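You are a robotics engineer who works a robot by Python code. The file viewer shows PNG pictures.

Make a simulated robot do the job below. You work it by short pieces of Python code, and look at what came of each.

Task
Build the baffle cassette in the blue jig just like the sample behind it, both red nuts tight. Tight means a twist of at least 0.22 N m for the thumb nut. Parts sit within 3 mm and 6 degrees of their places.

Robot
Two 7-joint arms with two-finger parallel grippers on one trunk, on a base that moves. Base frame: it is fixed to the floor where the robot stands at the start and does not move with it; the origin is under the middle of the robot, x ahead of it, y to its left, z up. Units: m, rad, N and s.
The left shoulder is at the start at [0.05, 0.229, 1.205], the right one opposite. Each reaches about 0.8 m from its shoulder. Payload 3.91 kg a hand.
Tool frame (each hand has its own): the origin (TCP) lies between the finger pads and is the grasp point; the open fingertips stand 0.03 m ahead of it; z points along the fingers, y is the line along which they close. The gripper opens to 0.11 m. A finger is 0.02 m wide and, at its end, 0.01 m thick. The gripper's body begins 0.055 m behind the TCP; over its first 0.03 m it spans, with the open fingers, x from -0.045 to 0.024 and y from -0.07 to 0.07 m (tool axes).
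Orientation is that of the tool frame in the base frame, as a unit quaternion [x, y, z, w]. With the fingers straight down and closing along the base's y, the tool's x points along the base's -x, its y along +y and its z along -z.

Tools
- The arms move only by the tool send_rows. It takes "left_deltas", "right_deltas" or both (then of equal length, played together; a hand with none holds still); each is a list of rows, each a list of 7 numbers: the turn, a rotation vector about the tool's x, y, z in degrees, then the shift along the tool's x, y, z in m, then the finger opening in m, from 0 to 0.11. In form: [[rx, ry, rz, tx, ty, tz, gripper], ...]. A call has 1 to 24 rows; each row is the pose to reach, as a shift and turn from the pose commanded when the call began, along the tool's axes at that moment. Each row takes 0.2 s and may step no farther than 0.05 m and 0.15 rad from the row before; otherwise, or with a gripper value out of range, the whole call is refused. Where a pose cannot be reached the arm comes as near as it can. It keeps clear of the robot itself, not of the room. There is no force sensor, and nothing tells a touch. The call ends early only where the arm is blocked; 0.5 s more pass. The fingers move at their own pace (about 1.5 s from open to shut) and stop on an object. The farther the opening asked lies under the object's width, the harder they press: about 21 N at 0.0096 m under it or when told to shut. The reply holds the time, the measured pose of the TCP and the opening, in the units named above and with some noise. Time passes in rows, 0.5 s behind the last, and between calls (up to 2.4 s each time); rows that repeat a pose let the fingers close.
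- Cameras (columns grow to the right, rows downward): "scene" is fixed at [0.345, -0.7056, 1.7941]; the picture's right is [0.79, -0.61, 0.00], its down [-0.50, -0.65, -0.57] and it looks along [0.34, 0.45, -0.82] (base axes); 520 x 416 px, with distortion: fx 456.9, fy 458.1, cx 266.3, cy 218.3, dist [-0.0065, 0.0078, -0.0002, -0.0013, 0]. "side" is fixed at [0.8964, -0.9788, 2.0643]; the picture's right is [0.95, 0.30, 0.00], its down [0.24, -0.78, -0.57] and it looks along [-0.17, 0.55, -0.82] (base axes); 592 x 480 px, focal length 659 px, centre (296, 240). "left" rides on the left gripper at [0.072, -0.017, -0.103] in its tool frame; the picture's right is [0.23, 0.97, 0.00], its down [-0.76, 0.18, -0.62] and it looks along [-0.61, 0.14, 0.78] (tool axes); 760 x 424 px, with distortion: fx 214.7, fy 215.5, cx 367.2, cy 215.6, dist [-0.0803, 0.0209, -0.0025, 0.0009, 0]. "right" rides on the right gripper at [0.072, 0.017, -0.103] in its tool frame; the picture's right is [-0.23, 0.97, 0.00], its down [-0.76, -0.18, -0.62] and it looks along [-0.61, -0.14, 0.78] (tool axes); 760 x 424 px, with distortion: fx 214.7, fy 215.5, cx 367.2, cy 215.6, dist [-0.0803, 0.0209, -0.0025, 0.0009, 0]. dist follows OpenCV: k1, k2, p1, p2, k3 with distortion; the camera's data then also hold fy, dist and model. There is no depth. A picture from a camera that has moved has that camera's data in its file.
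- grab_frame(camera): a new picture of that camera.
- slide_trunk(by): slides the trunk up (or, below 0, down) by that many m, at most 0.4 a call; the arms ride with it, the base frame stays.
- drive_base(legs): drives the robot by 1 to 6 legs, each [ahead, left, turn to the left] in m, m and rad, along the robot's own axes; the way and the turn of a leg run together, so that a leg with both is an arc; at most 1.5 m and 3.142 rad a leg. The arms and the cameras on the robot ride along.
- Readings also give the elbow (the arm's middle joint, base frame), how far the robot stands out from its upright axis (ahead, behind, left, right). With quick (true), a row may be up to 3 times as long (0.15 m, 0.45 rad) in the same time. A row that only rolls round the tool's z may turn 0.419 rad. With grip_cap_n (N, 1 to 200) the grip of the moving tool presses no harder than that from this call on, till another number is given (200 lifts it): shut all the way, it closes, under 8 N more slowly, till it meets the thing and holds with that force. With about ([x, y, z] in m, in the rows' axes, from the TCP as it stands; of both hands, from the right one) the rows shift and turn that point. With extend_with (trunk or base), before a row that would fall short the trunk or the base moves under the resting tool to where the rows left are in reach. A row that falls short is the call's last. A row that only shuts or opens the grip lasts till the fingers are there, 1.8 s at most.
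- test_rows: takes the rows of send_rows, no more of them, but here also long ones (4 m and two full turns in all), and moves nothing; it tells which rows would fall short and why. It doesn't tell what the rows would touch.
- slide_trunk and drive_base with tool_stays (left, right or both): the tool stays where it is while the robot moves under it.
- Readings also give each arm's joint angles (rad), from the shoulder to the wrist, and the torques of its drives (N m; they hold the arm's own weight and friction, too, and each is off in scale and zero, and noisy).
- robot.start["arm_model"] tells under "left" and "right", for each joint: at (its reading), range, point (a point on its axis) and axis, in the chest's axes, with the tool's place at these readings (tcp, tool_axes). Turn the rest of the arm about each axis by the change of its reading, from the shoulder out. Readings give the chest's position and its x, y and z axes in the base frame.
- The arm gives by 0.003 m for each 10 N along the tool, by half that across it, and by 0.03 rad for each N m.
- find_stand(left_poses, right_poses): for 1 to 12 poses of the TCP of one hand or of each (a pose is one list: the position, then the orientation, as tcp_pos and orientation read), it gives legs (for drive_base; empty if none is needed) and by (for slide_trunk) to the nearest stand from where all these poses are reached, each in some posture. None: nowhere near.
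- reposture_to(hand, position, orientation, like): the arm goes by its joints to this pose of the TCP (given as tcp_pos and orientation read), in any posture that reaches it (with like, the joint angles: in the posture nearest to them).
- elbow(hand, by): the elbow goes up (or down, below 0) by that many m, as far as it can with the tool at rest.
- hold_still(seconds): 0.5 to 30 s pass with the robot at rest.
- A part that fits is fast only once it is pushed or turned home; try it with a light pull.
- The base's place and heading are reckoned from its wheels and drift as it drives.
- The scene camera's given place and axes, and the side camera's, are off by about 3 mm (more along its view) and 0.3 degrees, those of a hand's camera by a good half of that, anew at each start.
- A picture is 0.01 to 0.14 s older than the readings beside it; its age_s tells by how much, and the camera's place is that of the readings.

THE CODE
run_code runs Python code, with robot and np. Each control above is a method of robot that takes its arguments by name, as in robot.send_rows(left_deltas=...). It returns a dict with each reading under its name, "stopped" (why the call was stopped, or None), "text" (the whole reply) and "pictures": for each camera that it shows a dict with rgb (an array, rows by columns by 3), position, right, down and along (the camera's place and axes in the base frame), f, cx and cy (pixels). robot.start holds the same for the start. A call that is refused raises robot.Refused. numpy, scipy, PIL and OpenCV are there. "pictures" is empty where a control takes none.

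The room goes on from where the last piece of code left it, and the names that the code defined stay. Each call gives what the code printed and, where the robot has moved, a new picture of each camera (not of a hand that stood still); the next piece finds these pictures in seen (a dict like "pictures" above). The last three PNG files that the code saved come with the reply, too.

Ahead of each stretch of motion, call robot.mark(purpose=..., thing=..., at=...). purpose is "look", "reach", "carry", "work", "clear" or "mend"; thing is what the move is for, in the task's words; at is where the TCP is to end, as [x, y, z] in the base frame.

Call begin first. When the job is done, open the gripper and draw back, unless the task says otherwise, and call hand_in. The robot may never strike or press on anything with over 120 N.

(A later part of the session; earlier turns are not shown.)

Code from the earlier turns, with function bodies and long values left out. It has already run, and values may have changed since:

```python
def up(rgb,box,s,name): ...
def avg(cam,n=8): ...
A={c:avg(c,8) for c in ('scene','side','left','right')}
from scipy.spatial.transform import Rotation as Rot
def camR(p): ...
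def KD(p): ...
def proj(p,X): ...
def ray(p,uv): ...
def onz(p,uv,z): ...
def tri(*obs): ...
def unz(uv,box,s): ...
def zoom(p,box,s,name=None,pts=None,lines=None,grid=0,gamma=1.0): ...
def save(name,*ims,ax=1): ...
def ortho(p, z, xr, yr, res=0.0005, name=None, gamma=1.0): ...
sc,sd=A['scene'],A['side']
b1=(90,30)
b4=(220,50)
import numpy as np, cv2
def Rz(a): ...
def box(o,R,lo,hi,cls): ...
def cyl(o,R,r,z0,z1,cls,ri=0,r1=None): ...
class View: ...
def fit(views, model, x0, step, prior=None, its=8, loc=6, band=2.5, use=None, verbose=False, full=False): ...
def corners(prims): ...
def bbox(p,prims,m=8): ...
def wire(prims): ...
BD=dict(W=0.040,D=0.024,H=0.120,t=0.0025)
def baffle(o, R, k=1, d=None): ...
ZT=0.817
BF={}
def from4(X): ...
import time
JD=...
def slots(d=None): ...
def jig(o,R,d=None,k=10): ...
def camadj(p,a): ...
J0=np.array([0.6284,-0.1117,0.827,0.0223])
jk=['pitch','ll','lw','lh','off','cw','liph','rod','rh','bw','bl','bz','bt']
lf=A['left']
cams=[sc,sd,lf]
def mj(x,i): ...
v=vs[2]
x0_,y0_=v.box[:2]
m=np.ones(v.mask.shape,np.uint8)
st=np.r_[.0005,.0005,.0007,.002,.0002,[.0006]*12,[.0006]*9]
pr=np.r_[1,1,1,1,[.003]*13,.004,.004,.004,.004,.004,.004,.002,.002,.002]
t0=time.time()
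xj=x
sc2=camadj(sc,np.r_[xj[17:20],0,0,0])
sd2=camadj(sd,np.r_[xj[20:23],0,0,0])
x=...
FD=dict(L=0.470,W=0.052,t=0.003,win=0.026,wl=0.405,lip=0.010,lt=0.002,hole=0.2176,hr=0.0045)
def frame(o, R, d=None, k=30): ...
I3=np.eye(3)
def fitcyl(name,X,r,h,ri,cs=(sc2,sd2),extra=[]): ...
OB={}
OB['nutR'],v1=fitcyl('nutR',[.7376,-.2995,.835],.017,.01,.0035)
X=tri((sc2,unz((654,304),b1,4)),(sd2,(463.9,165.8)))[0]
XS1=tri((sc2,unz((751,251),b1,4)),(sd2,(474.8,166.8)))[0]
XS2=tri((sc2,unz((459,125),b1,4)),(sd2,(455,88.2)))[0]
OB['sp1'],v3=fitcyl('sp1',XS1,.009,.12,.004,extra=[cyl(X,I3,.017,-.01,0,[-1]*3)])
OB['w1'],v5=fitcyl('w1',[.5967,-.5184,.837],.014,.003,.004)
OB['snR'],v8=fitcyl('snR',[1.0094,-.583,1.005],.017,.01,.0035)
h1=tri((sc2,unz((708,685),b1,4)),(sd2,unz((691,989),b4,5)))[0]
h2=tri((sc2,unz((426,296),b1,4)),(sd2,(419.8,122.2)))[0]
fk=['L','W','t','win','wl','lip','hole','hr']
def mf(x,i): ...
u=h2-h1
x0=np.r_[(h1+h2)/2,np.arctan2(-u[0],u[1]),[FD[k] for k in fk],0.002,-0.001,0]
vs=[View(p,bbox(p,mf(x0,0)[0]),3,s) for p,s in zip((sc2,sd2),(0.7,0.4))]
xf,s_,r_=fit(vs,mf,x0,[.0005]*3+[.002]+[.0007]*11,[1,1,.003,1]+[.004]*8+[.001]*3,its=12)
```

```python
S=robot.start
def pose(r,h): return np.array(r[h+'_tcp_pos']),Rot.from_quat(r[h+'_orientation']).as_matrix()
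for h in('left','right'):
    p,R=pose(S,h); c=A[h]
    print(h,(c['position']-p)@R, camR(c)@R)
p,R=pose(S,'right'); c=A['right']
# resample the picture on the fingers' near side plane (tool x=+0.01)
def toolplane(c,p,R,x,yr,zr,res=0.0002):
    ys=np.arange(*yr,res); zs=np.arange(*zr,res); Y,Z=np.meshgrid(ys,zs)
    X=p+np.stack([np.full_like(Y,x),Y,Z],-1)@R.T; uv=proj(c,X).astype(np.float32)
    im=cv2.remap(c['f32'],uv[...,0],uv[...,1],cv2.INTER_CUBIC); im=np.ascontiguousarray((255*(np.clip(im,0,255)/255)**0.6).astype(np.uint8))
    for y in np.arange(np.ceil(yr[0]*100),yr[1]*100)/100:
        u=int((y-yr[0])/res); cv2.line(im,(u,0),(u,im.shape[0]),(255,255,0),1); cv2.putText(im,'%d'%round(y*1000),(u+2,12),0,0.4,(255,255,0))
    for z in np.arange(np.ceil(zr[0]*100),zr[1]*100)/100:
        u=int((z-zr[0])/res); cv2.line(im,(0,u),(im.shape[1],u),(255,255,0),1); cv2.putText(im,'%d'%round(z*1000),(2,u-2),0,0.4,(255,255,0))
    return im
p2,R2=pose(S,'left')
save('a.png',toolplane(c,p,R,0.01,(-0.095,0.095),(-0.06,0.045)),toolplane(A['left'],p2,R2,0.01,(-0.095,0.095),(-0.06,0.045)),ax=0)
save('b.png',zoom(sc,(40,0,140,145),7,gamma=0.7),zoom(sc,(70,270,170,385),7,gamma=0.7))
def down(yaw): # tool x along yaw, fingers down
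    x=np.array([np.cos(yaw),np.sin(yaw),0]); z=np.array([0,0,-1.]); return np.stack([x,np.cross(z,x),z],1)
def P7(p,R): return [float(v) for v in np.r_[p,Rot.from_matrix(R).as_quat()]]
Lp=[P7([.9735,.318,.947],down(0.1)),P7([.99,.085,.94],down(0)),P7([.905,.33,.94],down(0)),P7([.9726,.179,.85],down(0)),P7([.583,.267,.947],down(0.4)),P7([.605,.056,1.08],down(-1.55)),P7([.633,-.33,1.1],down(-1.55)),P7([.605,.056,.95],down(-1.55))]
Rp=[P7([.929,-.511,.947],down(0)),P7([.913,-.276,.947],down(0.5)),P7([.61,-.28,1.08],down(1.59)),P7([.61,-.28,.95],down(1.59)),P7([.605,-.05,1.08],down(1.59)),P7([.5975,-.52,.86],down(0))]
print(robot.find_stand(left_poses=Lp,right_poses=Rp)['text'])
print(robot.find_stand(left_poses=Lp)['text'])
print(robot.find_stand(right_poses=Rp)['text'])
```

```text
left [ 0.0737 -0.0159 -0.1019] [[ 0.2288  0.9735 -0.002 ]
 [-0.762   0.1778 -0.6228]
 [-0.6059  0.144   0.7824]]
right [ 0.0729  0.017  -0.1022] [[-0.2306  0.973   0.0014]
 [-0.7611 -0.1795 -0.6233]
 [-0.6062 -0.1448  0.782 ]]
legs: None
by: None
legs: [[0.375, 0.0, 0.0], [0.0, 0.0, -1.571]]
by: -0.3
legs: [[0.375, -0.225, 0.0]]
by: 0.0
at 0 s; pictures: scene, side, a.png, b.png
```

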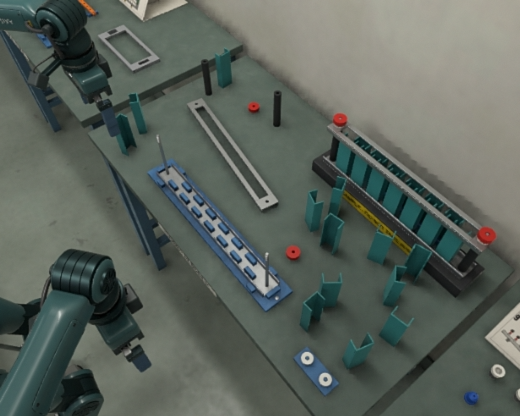

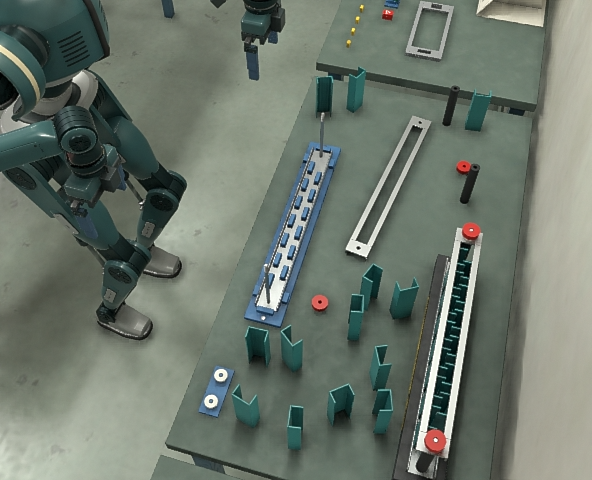

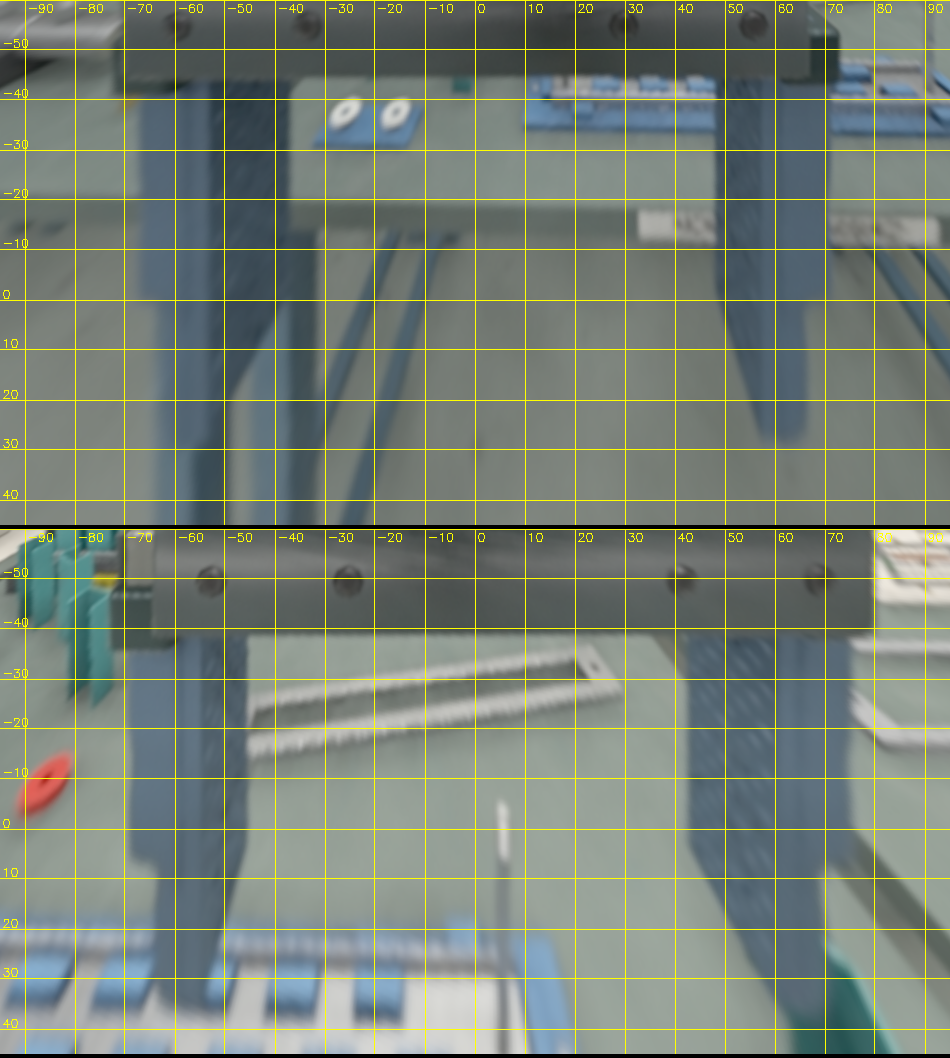

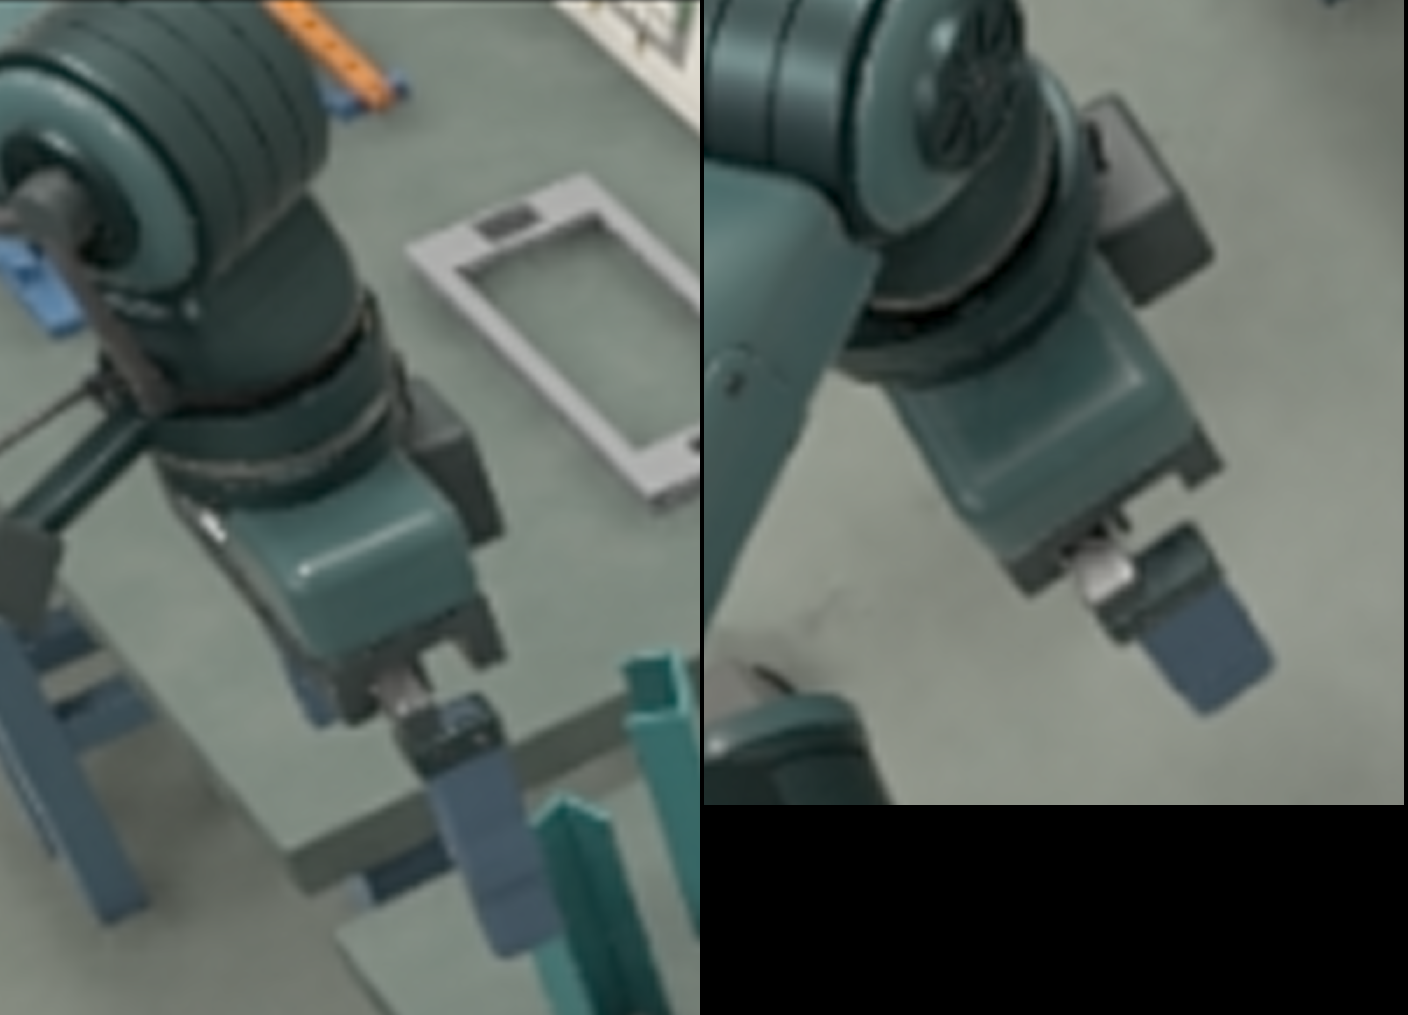

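```python
for uv,zs in [((108,55),(0.95,1.0,1.05,1.1)),((98,85),(0.8,0.85,0.9,0.95)),((131,120),(0.6,0.65,0.7,0.75)),((160,165),(0.5,0.55,0.6))]:
    print(uv,[onz(sd2,uv,z) for z in zs])
open('/workdir/k.py','w').write('''
def fk(h,q):
    m=AM[h]; R=np.eye(3); t=np.zeros(3); pts=[]; axs=[]
    for i in range(7):
        a=R@np.array(m['axis'][i]); a/=np.linalg.norm(a); p=R@np.array(m['point'][i])+t; pts.append(p); axs.append(a)
        Q=Rot.from_rotvec(a*(q[i]-m['at'][i])).as_matrix(); R=Q@R; t=Q@(t-p)+p
    T=np.array(m['tool_axes']).T; u,s,vt=np.linalg.svd(T)
    return R@np.array(m['tcp'])+t, R@u@vt, np.array(pts), np.array(axs)
def jac(h,q):
    p,R,pts,axs=fk(h,q); return np.concatenate([np.cross(axs,p-pts).T,axs.T])
def ik(h,p,R,q0,its=60):
    q=np.array(q0,float); rg=np.array(AM[h]['range']); mid=rg.mean(1); hw=(rg[:,1]-rg[:,0])/2
    for i in range(its):
        pp,RR,pts,axs=fk(h,q); e=np.r_[p-pp,0.3*Rot.from_matrix(R@RR.T).as_rotvec()]
        J=np.concatenate([np.cross(axs,pp-pts).T,0.3*axs.T])
        Ji=J.T@np.linalg.inv(J@J.T+1e-4*np.eye(6)); u=(q-mid)/hw
        dq=Ji@e+(np.eye(7)-Ji@J)@(-0.3*u**7)*(i<its-8)
        dq*=min(1,0.4/np.abs(dq).max()); q=np.clip(q+dq,rg[:,0],rg[:,1])
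    pp,RR,pts,axs=fk(h,q)
    return q,np.linalg.norm(p-pp)+0.3*np.linalg.norm(Rot.from_matrix(R@RR.T).as_rotvec()),pts
''')
AM=S['arm_model']; jk_=jk; exec(open('/workdir/k.py').read())
for h in('left','right'):
    m=AM[h]; q=np.array(m['at']); q[3]=0.035; p,R,pts,axs=fk(h,q); print(np.linalg.norm(pts[5]-pts[1]))
    for e in (0.2,0.4,0.6,1.0,2.0,2.3,2.51):
        q[3]=e; p,R,pts,axs=fk(h,q); print(e,round(np.linalg.norm(pts[5]-pts[1]),3),end='; ')
    print()
for bx,by in[(0.36,-0.2),(0.36,-0.3),(0.33,-0.25)]:
    ch=np.array([bx,by,1.205]); print(bx,by)
    for p,y in [([.929,-.511,.947],0),([.913,-.276,.947],.5),([.61,-.28,1.08],1.59),([.61,-.28,.95],1.59),([.61,-.28,.95],-1.55),([.605,-.05,1.08],1.59),([.605,.05,1.08],1.59),([.5975,-.52,.86],0)]:
        q,e,pts=ik('right',np.array(p)-ch,down(y),[0.3,1.3,0.2,1.8,-1.3,1.5,0]); print(p,y,np.round(q,2),round(e,4),np.round(pts[3]+ch,2))
```

```text
(108, 55) [array([0.0372, 0.1677, 0.95  ]), array([0.0758, 0.1162, 1.    ]), array([0.1144, 0.0646, 1.05  ]), array([0.1531, 0.0131, 1.1   ])]
(98, 85) [array([-0.048 ,  0.1991,  0.8   ]), array([-0.0106,  0.1525,  0.85  ]), array([0.0268, 0.1058, 0.9   ]), array([0.0642, 0.0591, 0.95  ])]
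(131, 120) [array([-0.0273,  0.2734,  0.6   ]), array([0.0043, 0.2306, 0.65  ]), array([0.0359, 0.1878, 0.7   ]), array([0.0674, 0.1449, 0.75  ])]
(160, 165) [array([0.0817, 0.2063, 0.5   ]), array([0.1078, 0.1684, 0.55  ]), array([0.1339, 0.1304, 0.6   ])]
0.6106737459182517
0.2 0.611; 0.4 0.606; 0.6 0.595; 1.0 0.555; 2.0 0.363; 2.3 0.286; 2.51 0.228; 
0.6106739796917452
0.2 0.611; 0.4 0.606; 0.6 0.595; 1.0 0.555; 2.0 0.363; 2.3 0.286; 2.51 0.228; 
0.36 -0.2
[0.929, -0.511, 0.947] 0 [ 1.44  0.73 -1.56  1.18 -1.63  1.46  0.45] 0.0 [ 0.65 -0.62  1.17]
[0.913, -0.276, 0.947] 0.5 [ 1.49  0.28 -1.67  1.17 -1.6   1.43  0.4 ] 0.0 [ 0.71 -0.5   1.18]
[0.61, -0.28, 1.08] 1.59 [ 1.99  0.55 -1.66  2.4  -1.23  1.4   0.22] 0.0 [ 0.66 -0.57  1.31]
[0.61, -0.28, 0.95] 1.59 [ 1.53  0.52 -1.82  2.4  -1.79  1.42  0.31] 0.0 [ 0.69 -0.57  1.19]
[0.61, -0.28, 0.95] -1.55 [-1.15  2.57  1.08  2.42 -1.69  1.16  3.  ] 0.1916 [ 0.66 -0.58  1.31]
[0.605, -0.05, 1.08] 1.59 [ 1.98 -0.24 -1.63  1.71 -1.19  1.37  0.31] 0.0 [ 0.68 -0.34  1.32]
[0.605, 0.05, 1.08] 1.59 [ 1.94 -0.4  -1.6   1.26 -1.2   1.46  0.19] 0.1143 [ 0.67 -0.29  1.3 ]
[0.5975, -0.52, 0.86] 0 [-0.25  1.45 -0.39  2.4  -2.15  1.25  0.93] 0.0 [ 0.42 -0.74  1.16]
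0.36 -0.3
[0.929, -0.511, 0.947] 0 [ 1.47  0.56 -1.62  1.22 -1.62  1.44  0.66] 0.0 [ 0.68 -0.68  1.18]
[0.913, -0.276, 0.947] 0.5 [ 1.48 -0.02 -1.65  0.9  -1.59  1.45  0.43] 0.0 [ 0.72 -0.5   1.17]
[0.61, -0.28, 1.08] 1.59 [ 1.99  0.17 -1.65  2.15 -1.22  1.35  0.33] 0.0 [ 0.69 -0.56  1.33]
[0.61, -0.28, 0.95] 1.59 [ 1.58  0.14 -1.81  2.15 -1.7   1.37  0.43] 0.0 [ 0.72 -0.55  1.2 ]
[0.61, -0.28, 0.95] -1.55 [-1.15  2.57  1.21  2.29 -1.62  1.21  3.  ] 0.2688 [ 0.66 -0.68  1.31]
[0.605, -0.05, 1.08] 1.59 [ 1.94 -0.4  -1.6   1.26 -1.2   1.46  0.19] 0.1143 [ 0.67 -0.39  1.3 ]
[0.605, 0.05, 1.08] 1.59 [ 1.91 -0.4  -1.59  0.88 -1.22  1.52  0.09] 0.3471 [ 0.67 -0.39  1.3 ]
[0.5975, -0.52, 0.86] 0 [ 0.65  1.14 -1.32  2.45 -2.27  1.48  1.3 ] 0.0 [ 0.5  -0.8   1.09]
0.33 -0.25
[0.929, -0.511, 0.947] 0 [ 1.45  0.55 -1.58  1.   -1.62  1.46  0.46] 0.0 [ 0.65 -0.62  1.17]
[0.913, -0.276, 0.947] 0.5 [ 1.47  0.05 -1.63  0.83 -1.6   1.45  0.29] 0.0 [ 0.69 -0.47  1.17]
[0.61, -0.28, 1.08] 1.59 [ 1.97  0.37 -1.68  2.21 -1.24  1.38  0.19] 0.0 [ 0.65 -0.57  1.32]
[0.61, -0.28, 0.95] 1.59 [ 1.56  0.35 -1.8   2.21 -1.72  1.39  0.28] 0.0 [ 0.68 -0.57  1.2 ]
[0.61, -0.28, 0.95] -1.55 [-1.15  2.57  1.12  2.27 -1.61  1.14  3.  ] 0.1933 [ 0.63 -0.63  1.31]
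[0.605, -0.05, 1.08] 1.59 [ 1.93 -0.38 -1.63  1.42 -1.21  1.44  0.17] 0.0 [ 0.64 -0.35  1.3 ]
[0.605, 0.05, 1.08] 1.59 [ 1.88 -0.4  -1.6   0.97 -1.24  1.52  0.05] 0.232 [ 0.64 -0.34  1.29]
[0.5975, -0.52, 0.86] 0 [ 0.42  1.25 -0.99  2.36 -2.17  1.42  1.05] 0.0 [ 0.44 -0.77  1.11]
at 0 s; pictures: none, as the robot has not moved
```

```python
for h in('left','right'):
    ps=[robot.grab_frame(camera=h)['pictures'][h] for i in range(6)]
    for p in ps: print(h,p['position'],p['right'],p['along'],p['age_s'],np.abs(p['rgb'].astype(float)-A[h]['f32']).std().round(2))
def rel(p0,R0,p,R,g):
    return [float(v) for v in np.r_[np.degrees(Rot.from_matrix(R0.T@R).as_rotvec()),R0.T@(np.array(p)-p0),g]]
def test(h,base,pts):
    p0,R0=pose(S,h)
    rows=[rel(p0,R0,np.array(p)-[base[0],base[1],0],down(np.radians(y)),0.03) for p,y in pts]
    r=robot.test_rows(**{h+'_deltas':rows}); print(h,base,r['text']); return r
r=test('left',(0.34,-0.03),[([.85,.1,1.15],-120),([.668,.307,1.03],-112),([.668,.307,.945],-112),([.668,.307,1.1],-112),([.647,.028,1.1],-89),([.647,.028,.955],-89),([.647,.028,1.03],-89),([.9735,.318,1.02],7),([.9735,.318,.945],7),([.9735,.318,1.05],7),([.605,.055,1.1],-89),([.605,.055,.955],-89),([.605,.055,1.03],-89),([.905,.33,.945],0),([.624,.104,1.12],-89),([.624,.104,.955],-89),([.9726,.179,.85],0),([.99,.085,.95],0)])
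print(r.keys())
```

```text
left [0.4299 0.036  1.2766] [-0.2287  0.9734  0.    ] [ 0.6059  0.1425 -0.7827] 0.049 5.15
left [0.4299 0.036  1.2766] [-0.2287  0.9734  0.    ] [ 0.6059  0.1425 -0.7827] 0.049 2.76
left [0.4299 0.036  1.2766] [-0.2287  0.9734  0.    ] [ 0.6059  0.1425 -0.7827] 0.049 3.65
left [0.4299 0.036  1.2766] [-0.2287  0.9734  0.    ] [ 0.6059  0.1425 -0.7827] 0.049 3.91
left [0.4299 0.036  1.2766] [-0.2287  0.9734  0.    ] [ 0.6059  0.1425 -0.7827] 0.049 0.82
left [0.4299 0.036  1.2766] [-0.2287  0.9734  0.    ] [ 0.6059  0.1425 -0.7827] 0.049 1.22
right [ 0.2502 -0.3392  1.1932] [ 0.2287  0.9735 -0.0014] [ 0.6065 -0.1436 -0.782 ] 0.038 1.61
right [ 0.2502 -0.3392  1.1932] [ 0.2287  0.9735 -0.0014] [ 0.6065 -0.1436 -0.782 ] 0.038 0.66
right [ 0.2502 -0.3392  1.1932] [ 0.2287  0.9735 -0.0014] [ 0.6065 -0.1436 -0.782 ] 0.038 2.97
right [ 0.2502 -0.3392  1.1932] [ 0.2287  0.9735 -0.0014] [ 0.6065 -0.1436 -0.782 ] 0.038 1.21
right [ 0.2502 -0.3392  1.1932] [ 0.2287  0.9735 -0.0014] [ 0.6065 -0.1436 -0.782 ] 0.038 0.95
right [ 0.2502 -0.3392  1.1932] [ 0.2287  0.9735 -0.0014] [ 0.6065 -0.1436 -0.782 ] 0.038 2.57
left (0.34, -0.03) left hand would fall short: row 8, 9, 10, 11, 14, 15, 17, 18 (row 8: joint 7 at its end (1 is at the shoulder); short by 0.211 m and 2.217 rad; the last pose is in reach with the trunk moved by -0.05 m; with extend_with the robot looks for a place from which the rows are in reach)
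dict_keys(['stopped', 'text', 'left hand would fall short', 'pictures'])
at 0 s; pictures: scene, side
```

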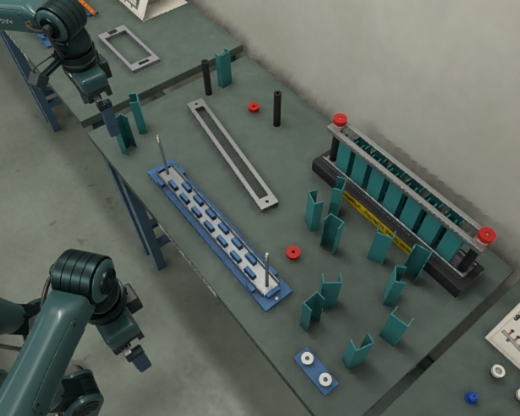

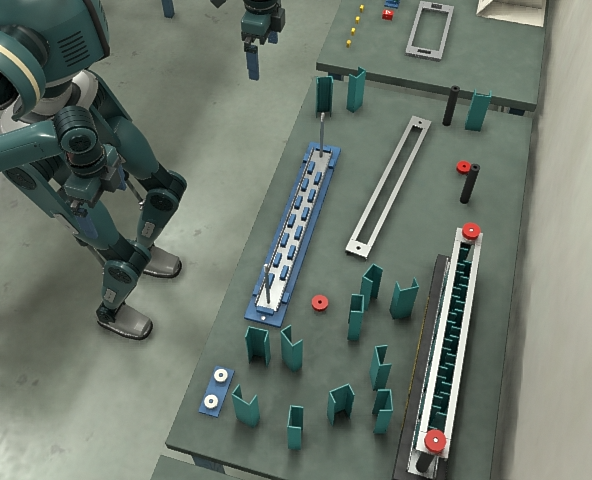

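```python
def test(h,base,pts,y0):
    p0,R0=pose(S,h)
    rows=[]
    for p,y in pts:
        r=rel(p0,R0,np.array(p)-[base[0],base[1],base[2] if len(base)>2 else 0],R0,0.03); r[:3]=[0,0,-(y-y0)]; rows.append(r)
    r=robot.test_rows(**{h+'_deltas':rows}); print(h,base,r['text']); return r
for b in[(0.34,-0.03),(0.35,0.0)]:
    test('left',b,[([.85,.1,1.15],-120),([.668,.307,1.03],-112),([.668,.307,.945],-112),([.668,.307,1.1],-112),([.647,.028,1.1],-89),([.647,.028,.955],-89),([.647,.028,1.03],-89),([.9735,.318,1.02],7),([.9735,.318,.945],7),([.9735,.318,1.03],7),([.605,.055,1.1],-89),([.605,.055,.955],-89),([.605,.055,1.03],-89)],-180)
    test('left',b,[([.85,.1,1.15],-120),([.905,.33,.945],-50),([.624,.104,1.12],-89),([.624,.104,.955],-89),([.9726,.179,.95],-20),([.9726,.179,.85],-20),([.99,.085,.95],-20)],-180)
for b in[(0.31,-0.2),(0.32,-0.2)]:
    test('right',b,[([.7,-.5,1.1],150),([.656,-.449,1.0],91),([.656,-.449,.945],4),([.61,-.282,1.1],91),([.61,-.282,.955],91),([.929,-.511,1.02],108),([.929,-.511,.945],108),([.929,-.511,1.09],108),([.65,-.03,1.1],91),([.65,-.03,.955],91),([.913,-.276,1.02],32),([.913,-.276,.945],32),([.913,-.276,1.09],32),([.606,-.057,1.1],91),([.606,-.057,.955],91)],180)
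    test('left',b,[([.75,.0,1.15],-130),([.633,-.33,1.12],-89),([.633,-.33,.955],-89),([.6,0.2,1.05],-159),([.583,.267,.945],-159),([.583,.267,1.1],-159),([.606,0,1.1],-89),([.606,0,.955],-89)],-180)
```

```text
left (0.34, -0.03) every row is in reach
left (0.34, -0.03) left hand would fall short: row 7 (row 7: the arm is stretched; short by 0.012 m and 0.0 rad; the last pose is in reach with the trunk moved by -0.05 m; with extend_with the robot looks for a place from which the rows are in reach)
left (0.35, 0.0) every row is in reach
left (0.35, 0.0) every row is in reach
right (0.31, -0.2) right hand would fall short: row 5, 6, 7, 8, 9, 10, 11, 12, 13, 14, 15 (row 5: joint 1, 2 at its end (1 is at the shoulder); short by 0.133 m and 0.0 rad; another posture of the arm reaches the last pose; with extend_with the robot looks for a place from which the rows are in reach)
left (0.31, -0.2) every row is in reach
right (0.32, -0.2) right hand would fall short: row 5, 6, 7, 8, 9, 10, 11, 12, 13, 14, 15 (row 5: joint 1, 2 at its end (1 is at the shoulder); short by 0.121 m and 0.0 rad; another posture of the arm reaches the last pose; with extend_with the robot looks for a place from which the rows are in reach)
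left (0.32, -0.2) every row is in reach
at 0 s; pictures: scene, side
```

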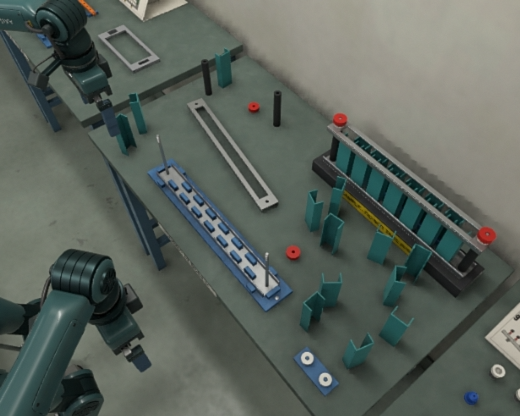

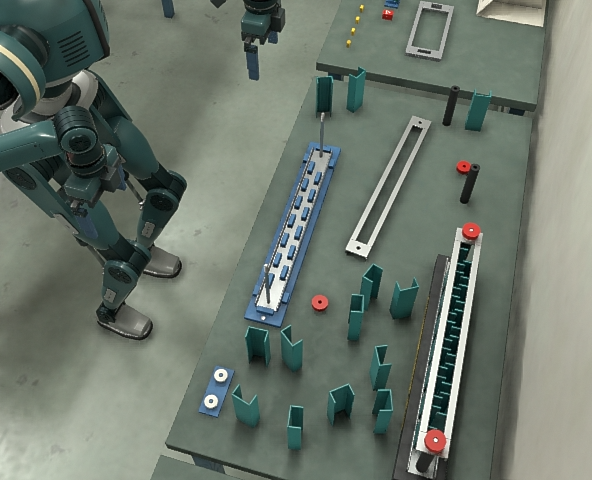

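```python
robot.mark(purpose='reach',thing='baffles and spacers on the bench',at=[0.854,0.052,1.175])
r=robot.drive_base(legs=[[0.35,0.0,0.0]])
print(r['text']); LAST=r
```

```text
time: 2.6
left_tcp_pos: [0.8534, 0.055, 1.172]
left_orientation: [-0.002, 1.0, 0.0, 0.0]
left_gripper_width: 0.1101
left_joint angles: [1.92, 0.279, -1.592, 1.288, -1.267, 1.735, -2.112]
left_joint torques: [14.19, 1.64, 5.69, -1.9, -0.01, 0.1, 0.01]
left_elbow: [0.6845, 0.296, 1.3072]
right_tcp_pos: [0.6739, -0.3534, 1.0904]
right_orientation: [-0.002, 1.0, 0.0, 0.0]
right_gripper_width: 0.1099
right_joint angles: [-0.206, 1.752, 0.393, 2.208, -1.319, 1.609, -2.445]
right_joint torques: [5.93, 9.57, 5.01, -1.12, 0.08, -0.1, -0.26]
right_elbow: [0.4354, -0.5264, 1.2618]
trunk travel left (down, up): [-0.425, 0.078]
robot x, y, heading: [0.3491, 0.0013, 0.008]
stands out: [0.551, 0.295, 0.357, 0.601]
chest position: [0.3502, 0.0, 1.2048]
chest axes: [[1.0, 0.0045, -0.0005], [-0.0045, 1.0, 0.0], [0.0005, 0.0, 1.0]]
at 3 s; pictures: scene, right, left, side
```

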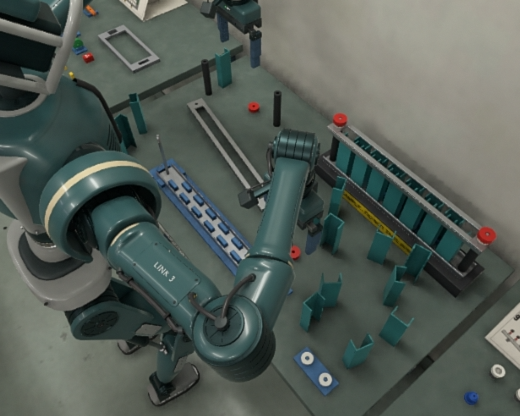

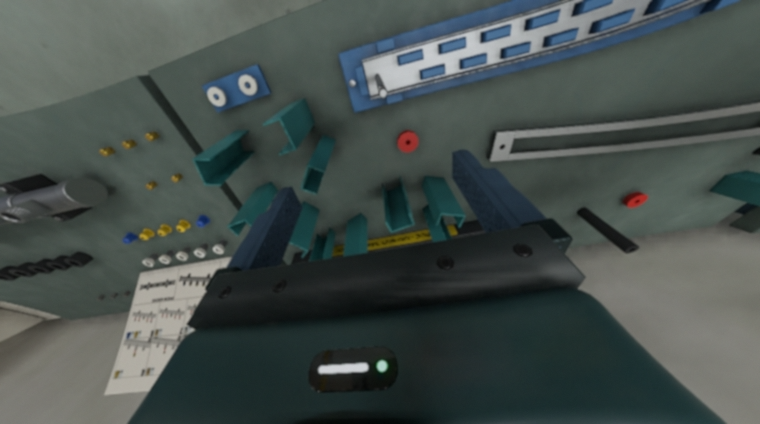

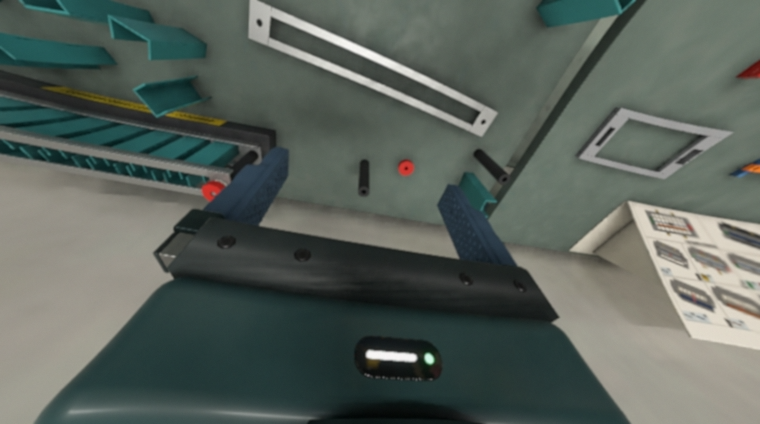

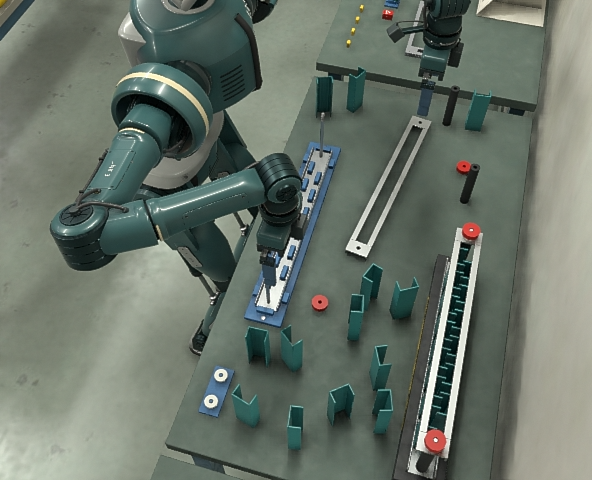

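```python
def avg(cam,n=4):
    fs=[]
    for i in range(n):
        p=robot.grab_frame(camera=cam)['pictures'][cam]; fs.append(p['rgb'].astype(np.float32))
    q=dict(p); q['f32']=np.mean(fs,0); q['rgb']=q['f32'].round().astype(np.uint8); return q
A1={c:avg(c,6) for c in ('scene','side','left','right')}
print(list(LAST['pictures'].keys()))
def chest(r): return np.array(r['chest position']),np.array(r['chest axes']).T
for h in('left','right'):
    for r,c in((S,A[h]),(LAST,A1[h]),(LAST,seen[h])):
        p,R=pose(r,h); cp,cR=chest(r); pf,Rf,_,_=fk(h,r[h+'_joint angles']); pf=cp+cR@pf; Rf=cR@Rf
        print(h,'cam-tcp',(c['position']-p)@R,'cam-fk',(c['position']-pf)@Rf,'tcp-fk',p-pf,c['position'],c['age_s']); print((camR(c)@Rf).ravel())
zoom(A1['right'],(330,0,620,130),5,'a.png',gamma=0.8,grid=20)
zoom(A1['left'],(0,50,300,230),5,'b.png',gamma=0.7,grid=20)
zoom(A1['right'],(180,50,480,260),5,'c.png',gamma=0.8,grid=20)
```

```text
[]
left cam-tcp [ 0.0737 -0.0159 -0.1019] cam-fk [ 0.0741 -0.0164 -0.1036] tcp-fk [-0.0004 -0.0007  0.0017] [0.4299 0.036  1.2766] 0.049
[ 0.2297  0.9733  0.0003 -0.7616  0.1799 -0.6225 -0.6059  0.1428  0.7826]
left cam-tcp [ 0.0738 -0.0166 -0.1038] cam-fk [ 0.0738 -0.0159 -0.1029] tcp-fk [ 0.      0.0007 -0.0008] [0.7797 0.0381 1.2758] 0.043
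[ 0.2293  0.9734 -0.     -0.7605  0.1792 -0.6241 -0.6075  0.1431  0.7813]
left cam-tcp [ 0.0738 -0.0166 -0.1038] cam-fk [ 0.0738 -0.0159 -0.1029] tcp-fk [ 0.      0.0007 -0.0008] [0.7797 0.0381 1.2758] 0.043
[ 0.2293  0.9734 -0.     -0.7605  0.1792 -0.6241 -0.6075  0.1431  0.7813]
right cam-tcp [ 0.0729  0.017  -0.1022] cam-fk [ 0.0738  0.0156 -0.1034] tcp-fk [-0.001  -0.0013  0.0011] [ 0.2502 -0.3392  1.1932] 0.038
[-0.2282  0.9736  0.0026 -0.7622 -0.177  -0.6227 -0.6059 -0.1441  0.7824]
right cam-tcp [ 0.0725  0.0163 -0.1015] cam-fk [ 0.0738  0.0167 -0.1021] tcp-fk [-0.0014  0.0003  0.0006] [ 0.6013 -0.3374  1.1919] 0.032
[-0.228   0.9737  0.0014 -0.7619 -0.1775 -0.623  -0.6063 -0.1431  0.7822]
right cam-tcp [ 0.0725  0.0163 -0.1015] cam-fk [ 0.0738  0.0167 -0.1021] tcp-fk [-0.0014  0.0003  0.0006] [ 0.6013 -0.3374  1.1919] 0.032
[-0.228   0.9737  0.0014 -0.7619 -0.1775 -0.623  -0.6063 -0.1431  0.7822]
at 3 s; pictures: a.png, b.png, c.png
```

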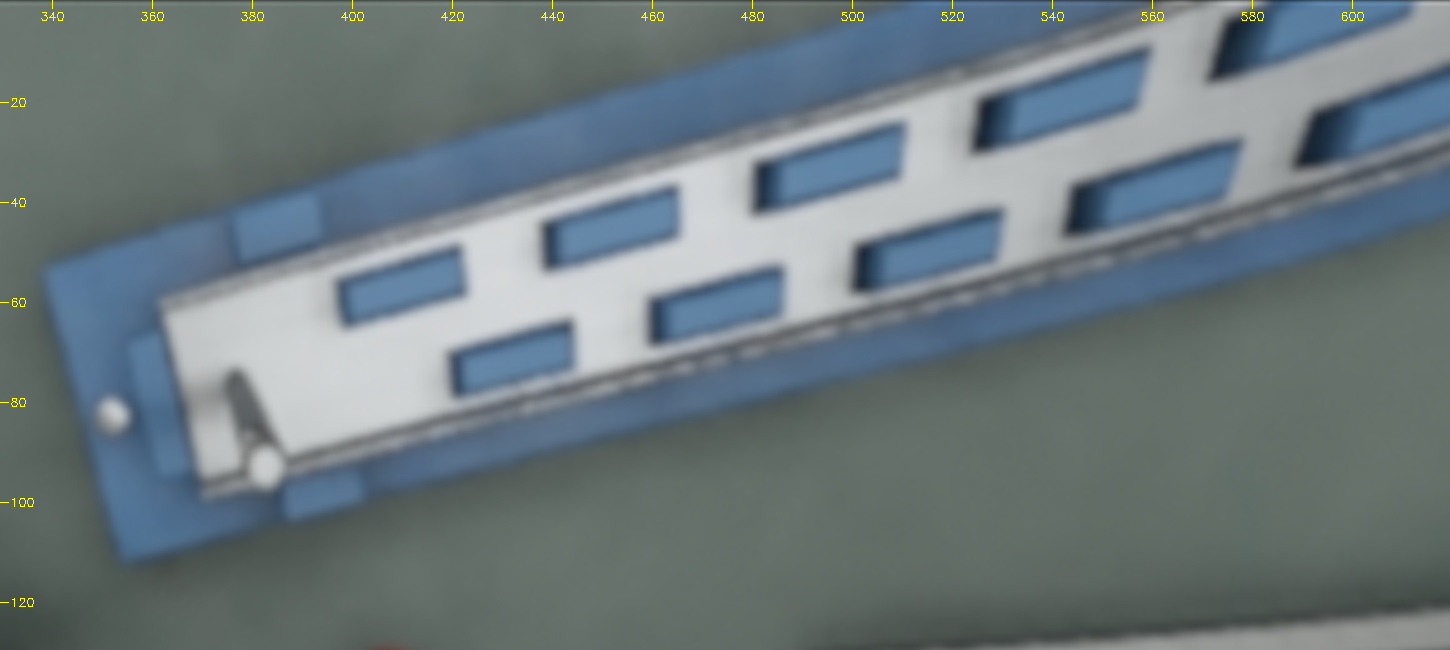

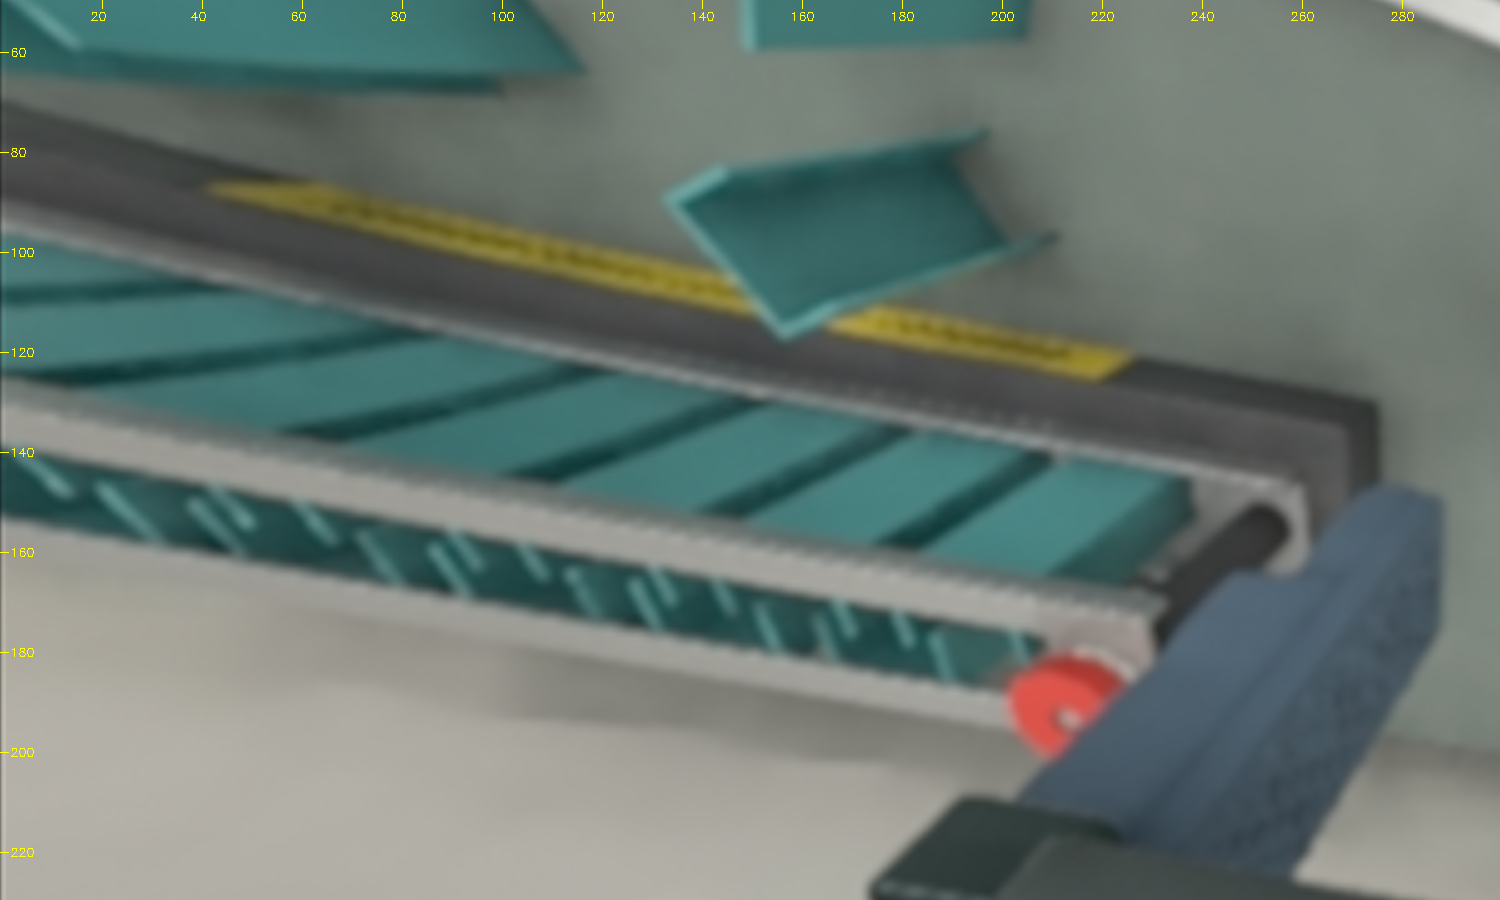

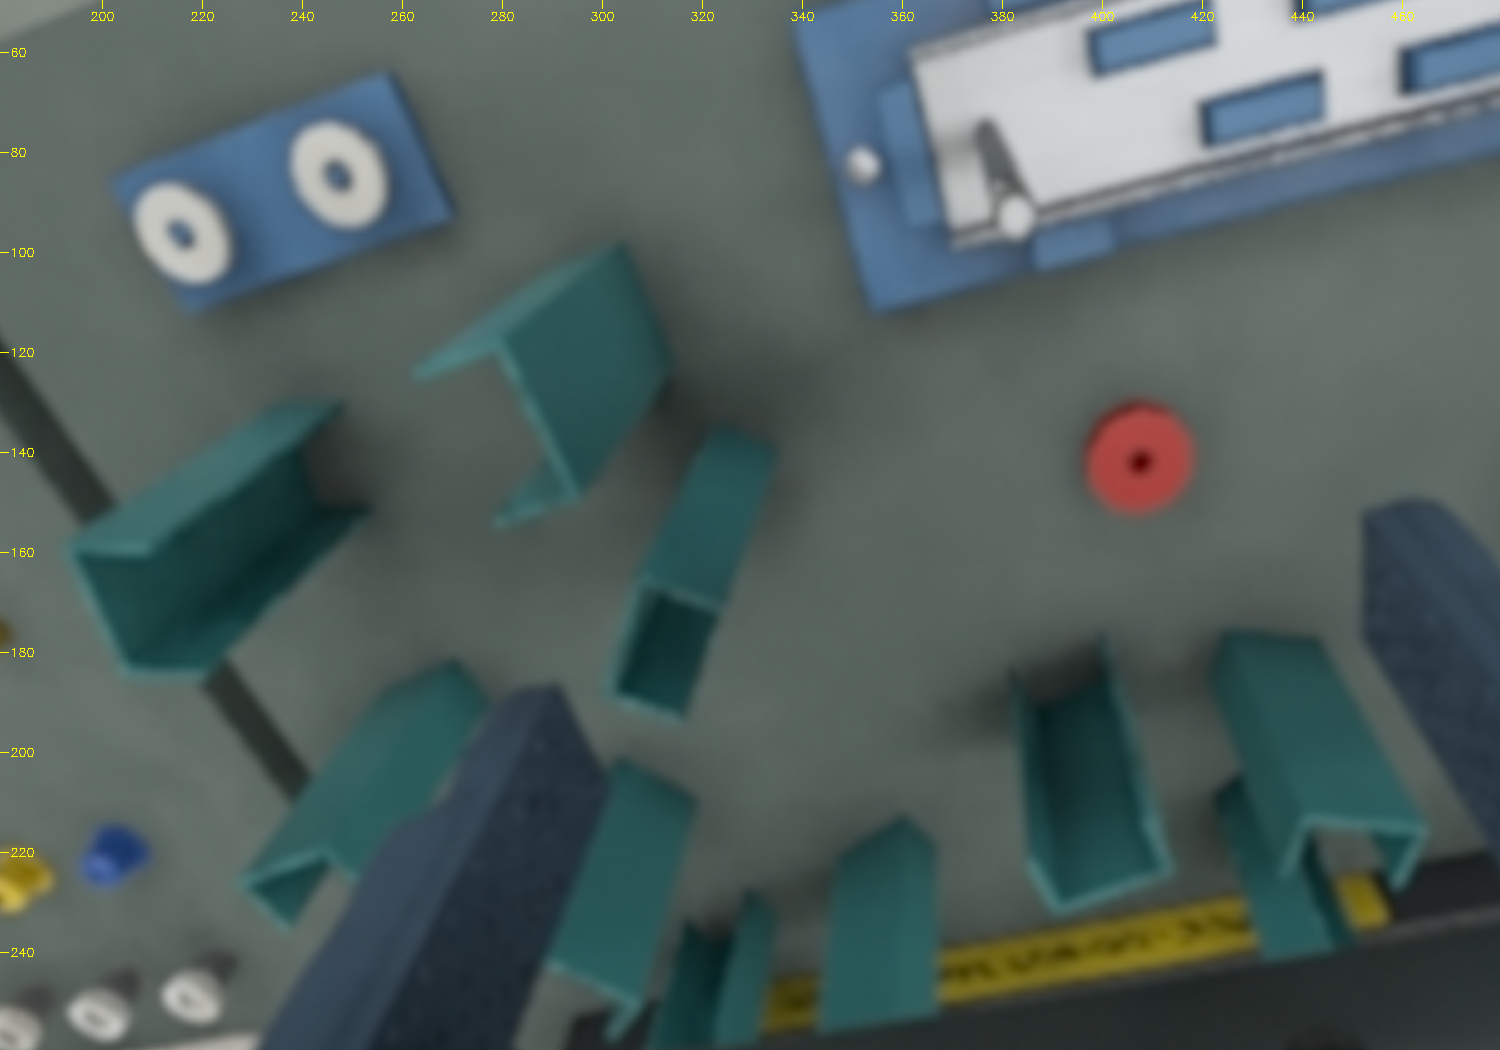

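```python
src=open('/workdir/fit.py').read()
src=src.replace("""                    hit=(tn<tf)&(tn>0)
                else:""","""                    for nn,dd,ck in (pr[5] if len(pr)>5 else []):
                        nn=np.array(nn,np.float32); den=D@nn; t1=np.float32(dd-O@nn)/den
                        m=(den<0)&(t1>tn); f[m]=ck; tn=np.where(m,t1,tn); tf=np.where(den>0,np.minimum(tf,t1),tf)
                    hit=(tn<tf)&(tn>0)
                else:""")
src=src.replace("BD=dict(W=0.040,D=0.024,H=0.120,t=0.0025)","BD=dict(W=0.0395,D=0.0235,H=0.120,t=0.002)")
open('/workdir/fit.py','w').write(src); exec(src)
open('/workdir/m.py','a').write('''
def jig(o,R,d=None,k=10,rods=True):
    d=d or JD; o=np.asarray(o)
    if np.isscalar(R): R=Rz(R)
    c=lambda *a:[k+i for i in a]
    P=[box(o,R,(-d['bw']/2,-d['bl']/2,-d['bt']),(d['bw']/2,d['bl']/2,-d['bz']),c(1,1,2,2,0,0)),
       box(o,R,(-d['cw']/2,-d['cl']/2,-d['bz']),(d['cw']/2,d['cl']/2,0),c(4,4,4,4,3,3))]
    for s in(-1,1):
        P.append(box(o,R,(s*d['cw']/2,-d['cl']/2,-d['bz']),(s*(d['cw']/2+d['lt']),d['cl']/2,d['liph']),c(*((5,6) if s<0 else (6,5)),4,4,7,7)))
        if rods:
            P.append(cyl(o+R@[0,s*d['rod'],0],R,d['rr'],0,d['rh']-d['th'],c(13,13,13)))
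            P.append(cyl(o+R@[0,s*d['rod'],0],R,d['rr'],d['rh']-d['th'],d['rh'],c(14,15,15)))
        P.append(box(o,R,(-0.019,s*(d['cl']/2+0.0005),-d['bz']),(0.019,s*(d['cl']/2+0.0085),0.006),[-1]*6))
        P.append(cyl(o+R@[0,s*0.2515,0],R,0.004,-d['bz'],0.001,[-1]*3))
        for t in(-1,1):
            P.append(box(o,R,(t*(d['cw']/2+d['lt']+.0005),s*0.191,-d['bz']),(t*0.036,s*0.216,0.006),[-1]*6))
    hx,hy,hz=d['lw']/2,d['ll']/2,d['lh']/2
    for s,y in slots(d):
        pl=[]
        for sg in(-1,1):
            n=np.array([0,sg*d['chz'],d['chy']]); pl.append((n,n@[0,sg*hy,hz-d['chz']],k+16+(sg>0)))
        n=np.array([s*d['chz'],0,d['chx']]); pl.append((n,n@[s*hx,0,hz-d['chz']],k+18+(s>0)))
        P.append(box(o,R,(s*d['off']-hx,y-hy,0),(s*d['off']+hx,y+hy,d['lh']),c(8,9,10,11,12,12))+(pl,))
    return P
''')
JDs=dict(JD); exec(open('/workdir/m.py').read()); JD.update(JDs); JD.update(th=0.021,chz=0.004,chy=0.002,chx=0.001,bz=0.003,bt=0.010,lh=0.012)
# label
ims=[]
for c in (sc2,A1['right'],A1['left']):
    ims.append(ortho(c,0.853,(0.945,0.99),(-0.52,-0.2),0.00025,gamma=0.7))
save('a.png',*ims,ax=0)
jk=['pitch','ll','lw','lh','off','cw','lt','liph','rod','rh','bw','bl','bz','bt','chz','chy','chx','rr','th','cl']
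cams=[A1['right'],A['left'],sd2,sc2]
J0=xj[:4].copy()
def mj(x,i):
    d=dict(JD); d.update(zip(jk,x[4:24]))
    return jig(x[:3],x[3],d), camadj(cams[i],x[24+6*i:30+6*i])
x0=np.r_[J0,[JD[k] for k in jk],np.zeros(24)]
vs=[View(p,bbox(p,jig(J0[:3],J0[3])) if b is None else b,ss,s) for p,s,b,ss in((cams[0],1.0,(330,0,680,122),2),(cams[1],1.0,None,3),(sd2,0.4,None,3),(sc2,0.7,None,3))]
v=vs[1]; x0_,y0_=v.box[:2]; m=np.ones(v.mask.shape,np.uint8)
cv2.fillPoly(m,[np.array([(268,143),(293,143),(293,180),(260,230),(195,230),(240,160),(258,160)])-[x0_,y0_]],0); m[:,:max(0,150-x0_)]=0; v.mask=m>0
# quick pose-only fit of the right camera
xx,s_,r_=fit(vs[:1],lambda x,i:(jig(J0[:3],J0[3]),camadj(cams[0],x)),np.zeros(6),[.0006]*3+[.002]*3,[.005]*3+[.005]*3,its=12,loc=10,band=4)
print(xx,r_); x0[24:30]=xx; x0[30:33]=xj[23:26]
save('b.png',*np.split(vs[0].show(4),3,1),ax=0)
```

```text
[-0.0019  0.0009 -0.0044 -0.0013 -0.001  -0.0027] [7.88]
at 3 s; pictures: a.png, b.png
```

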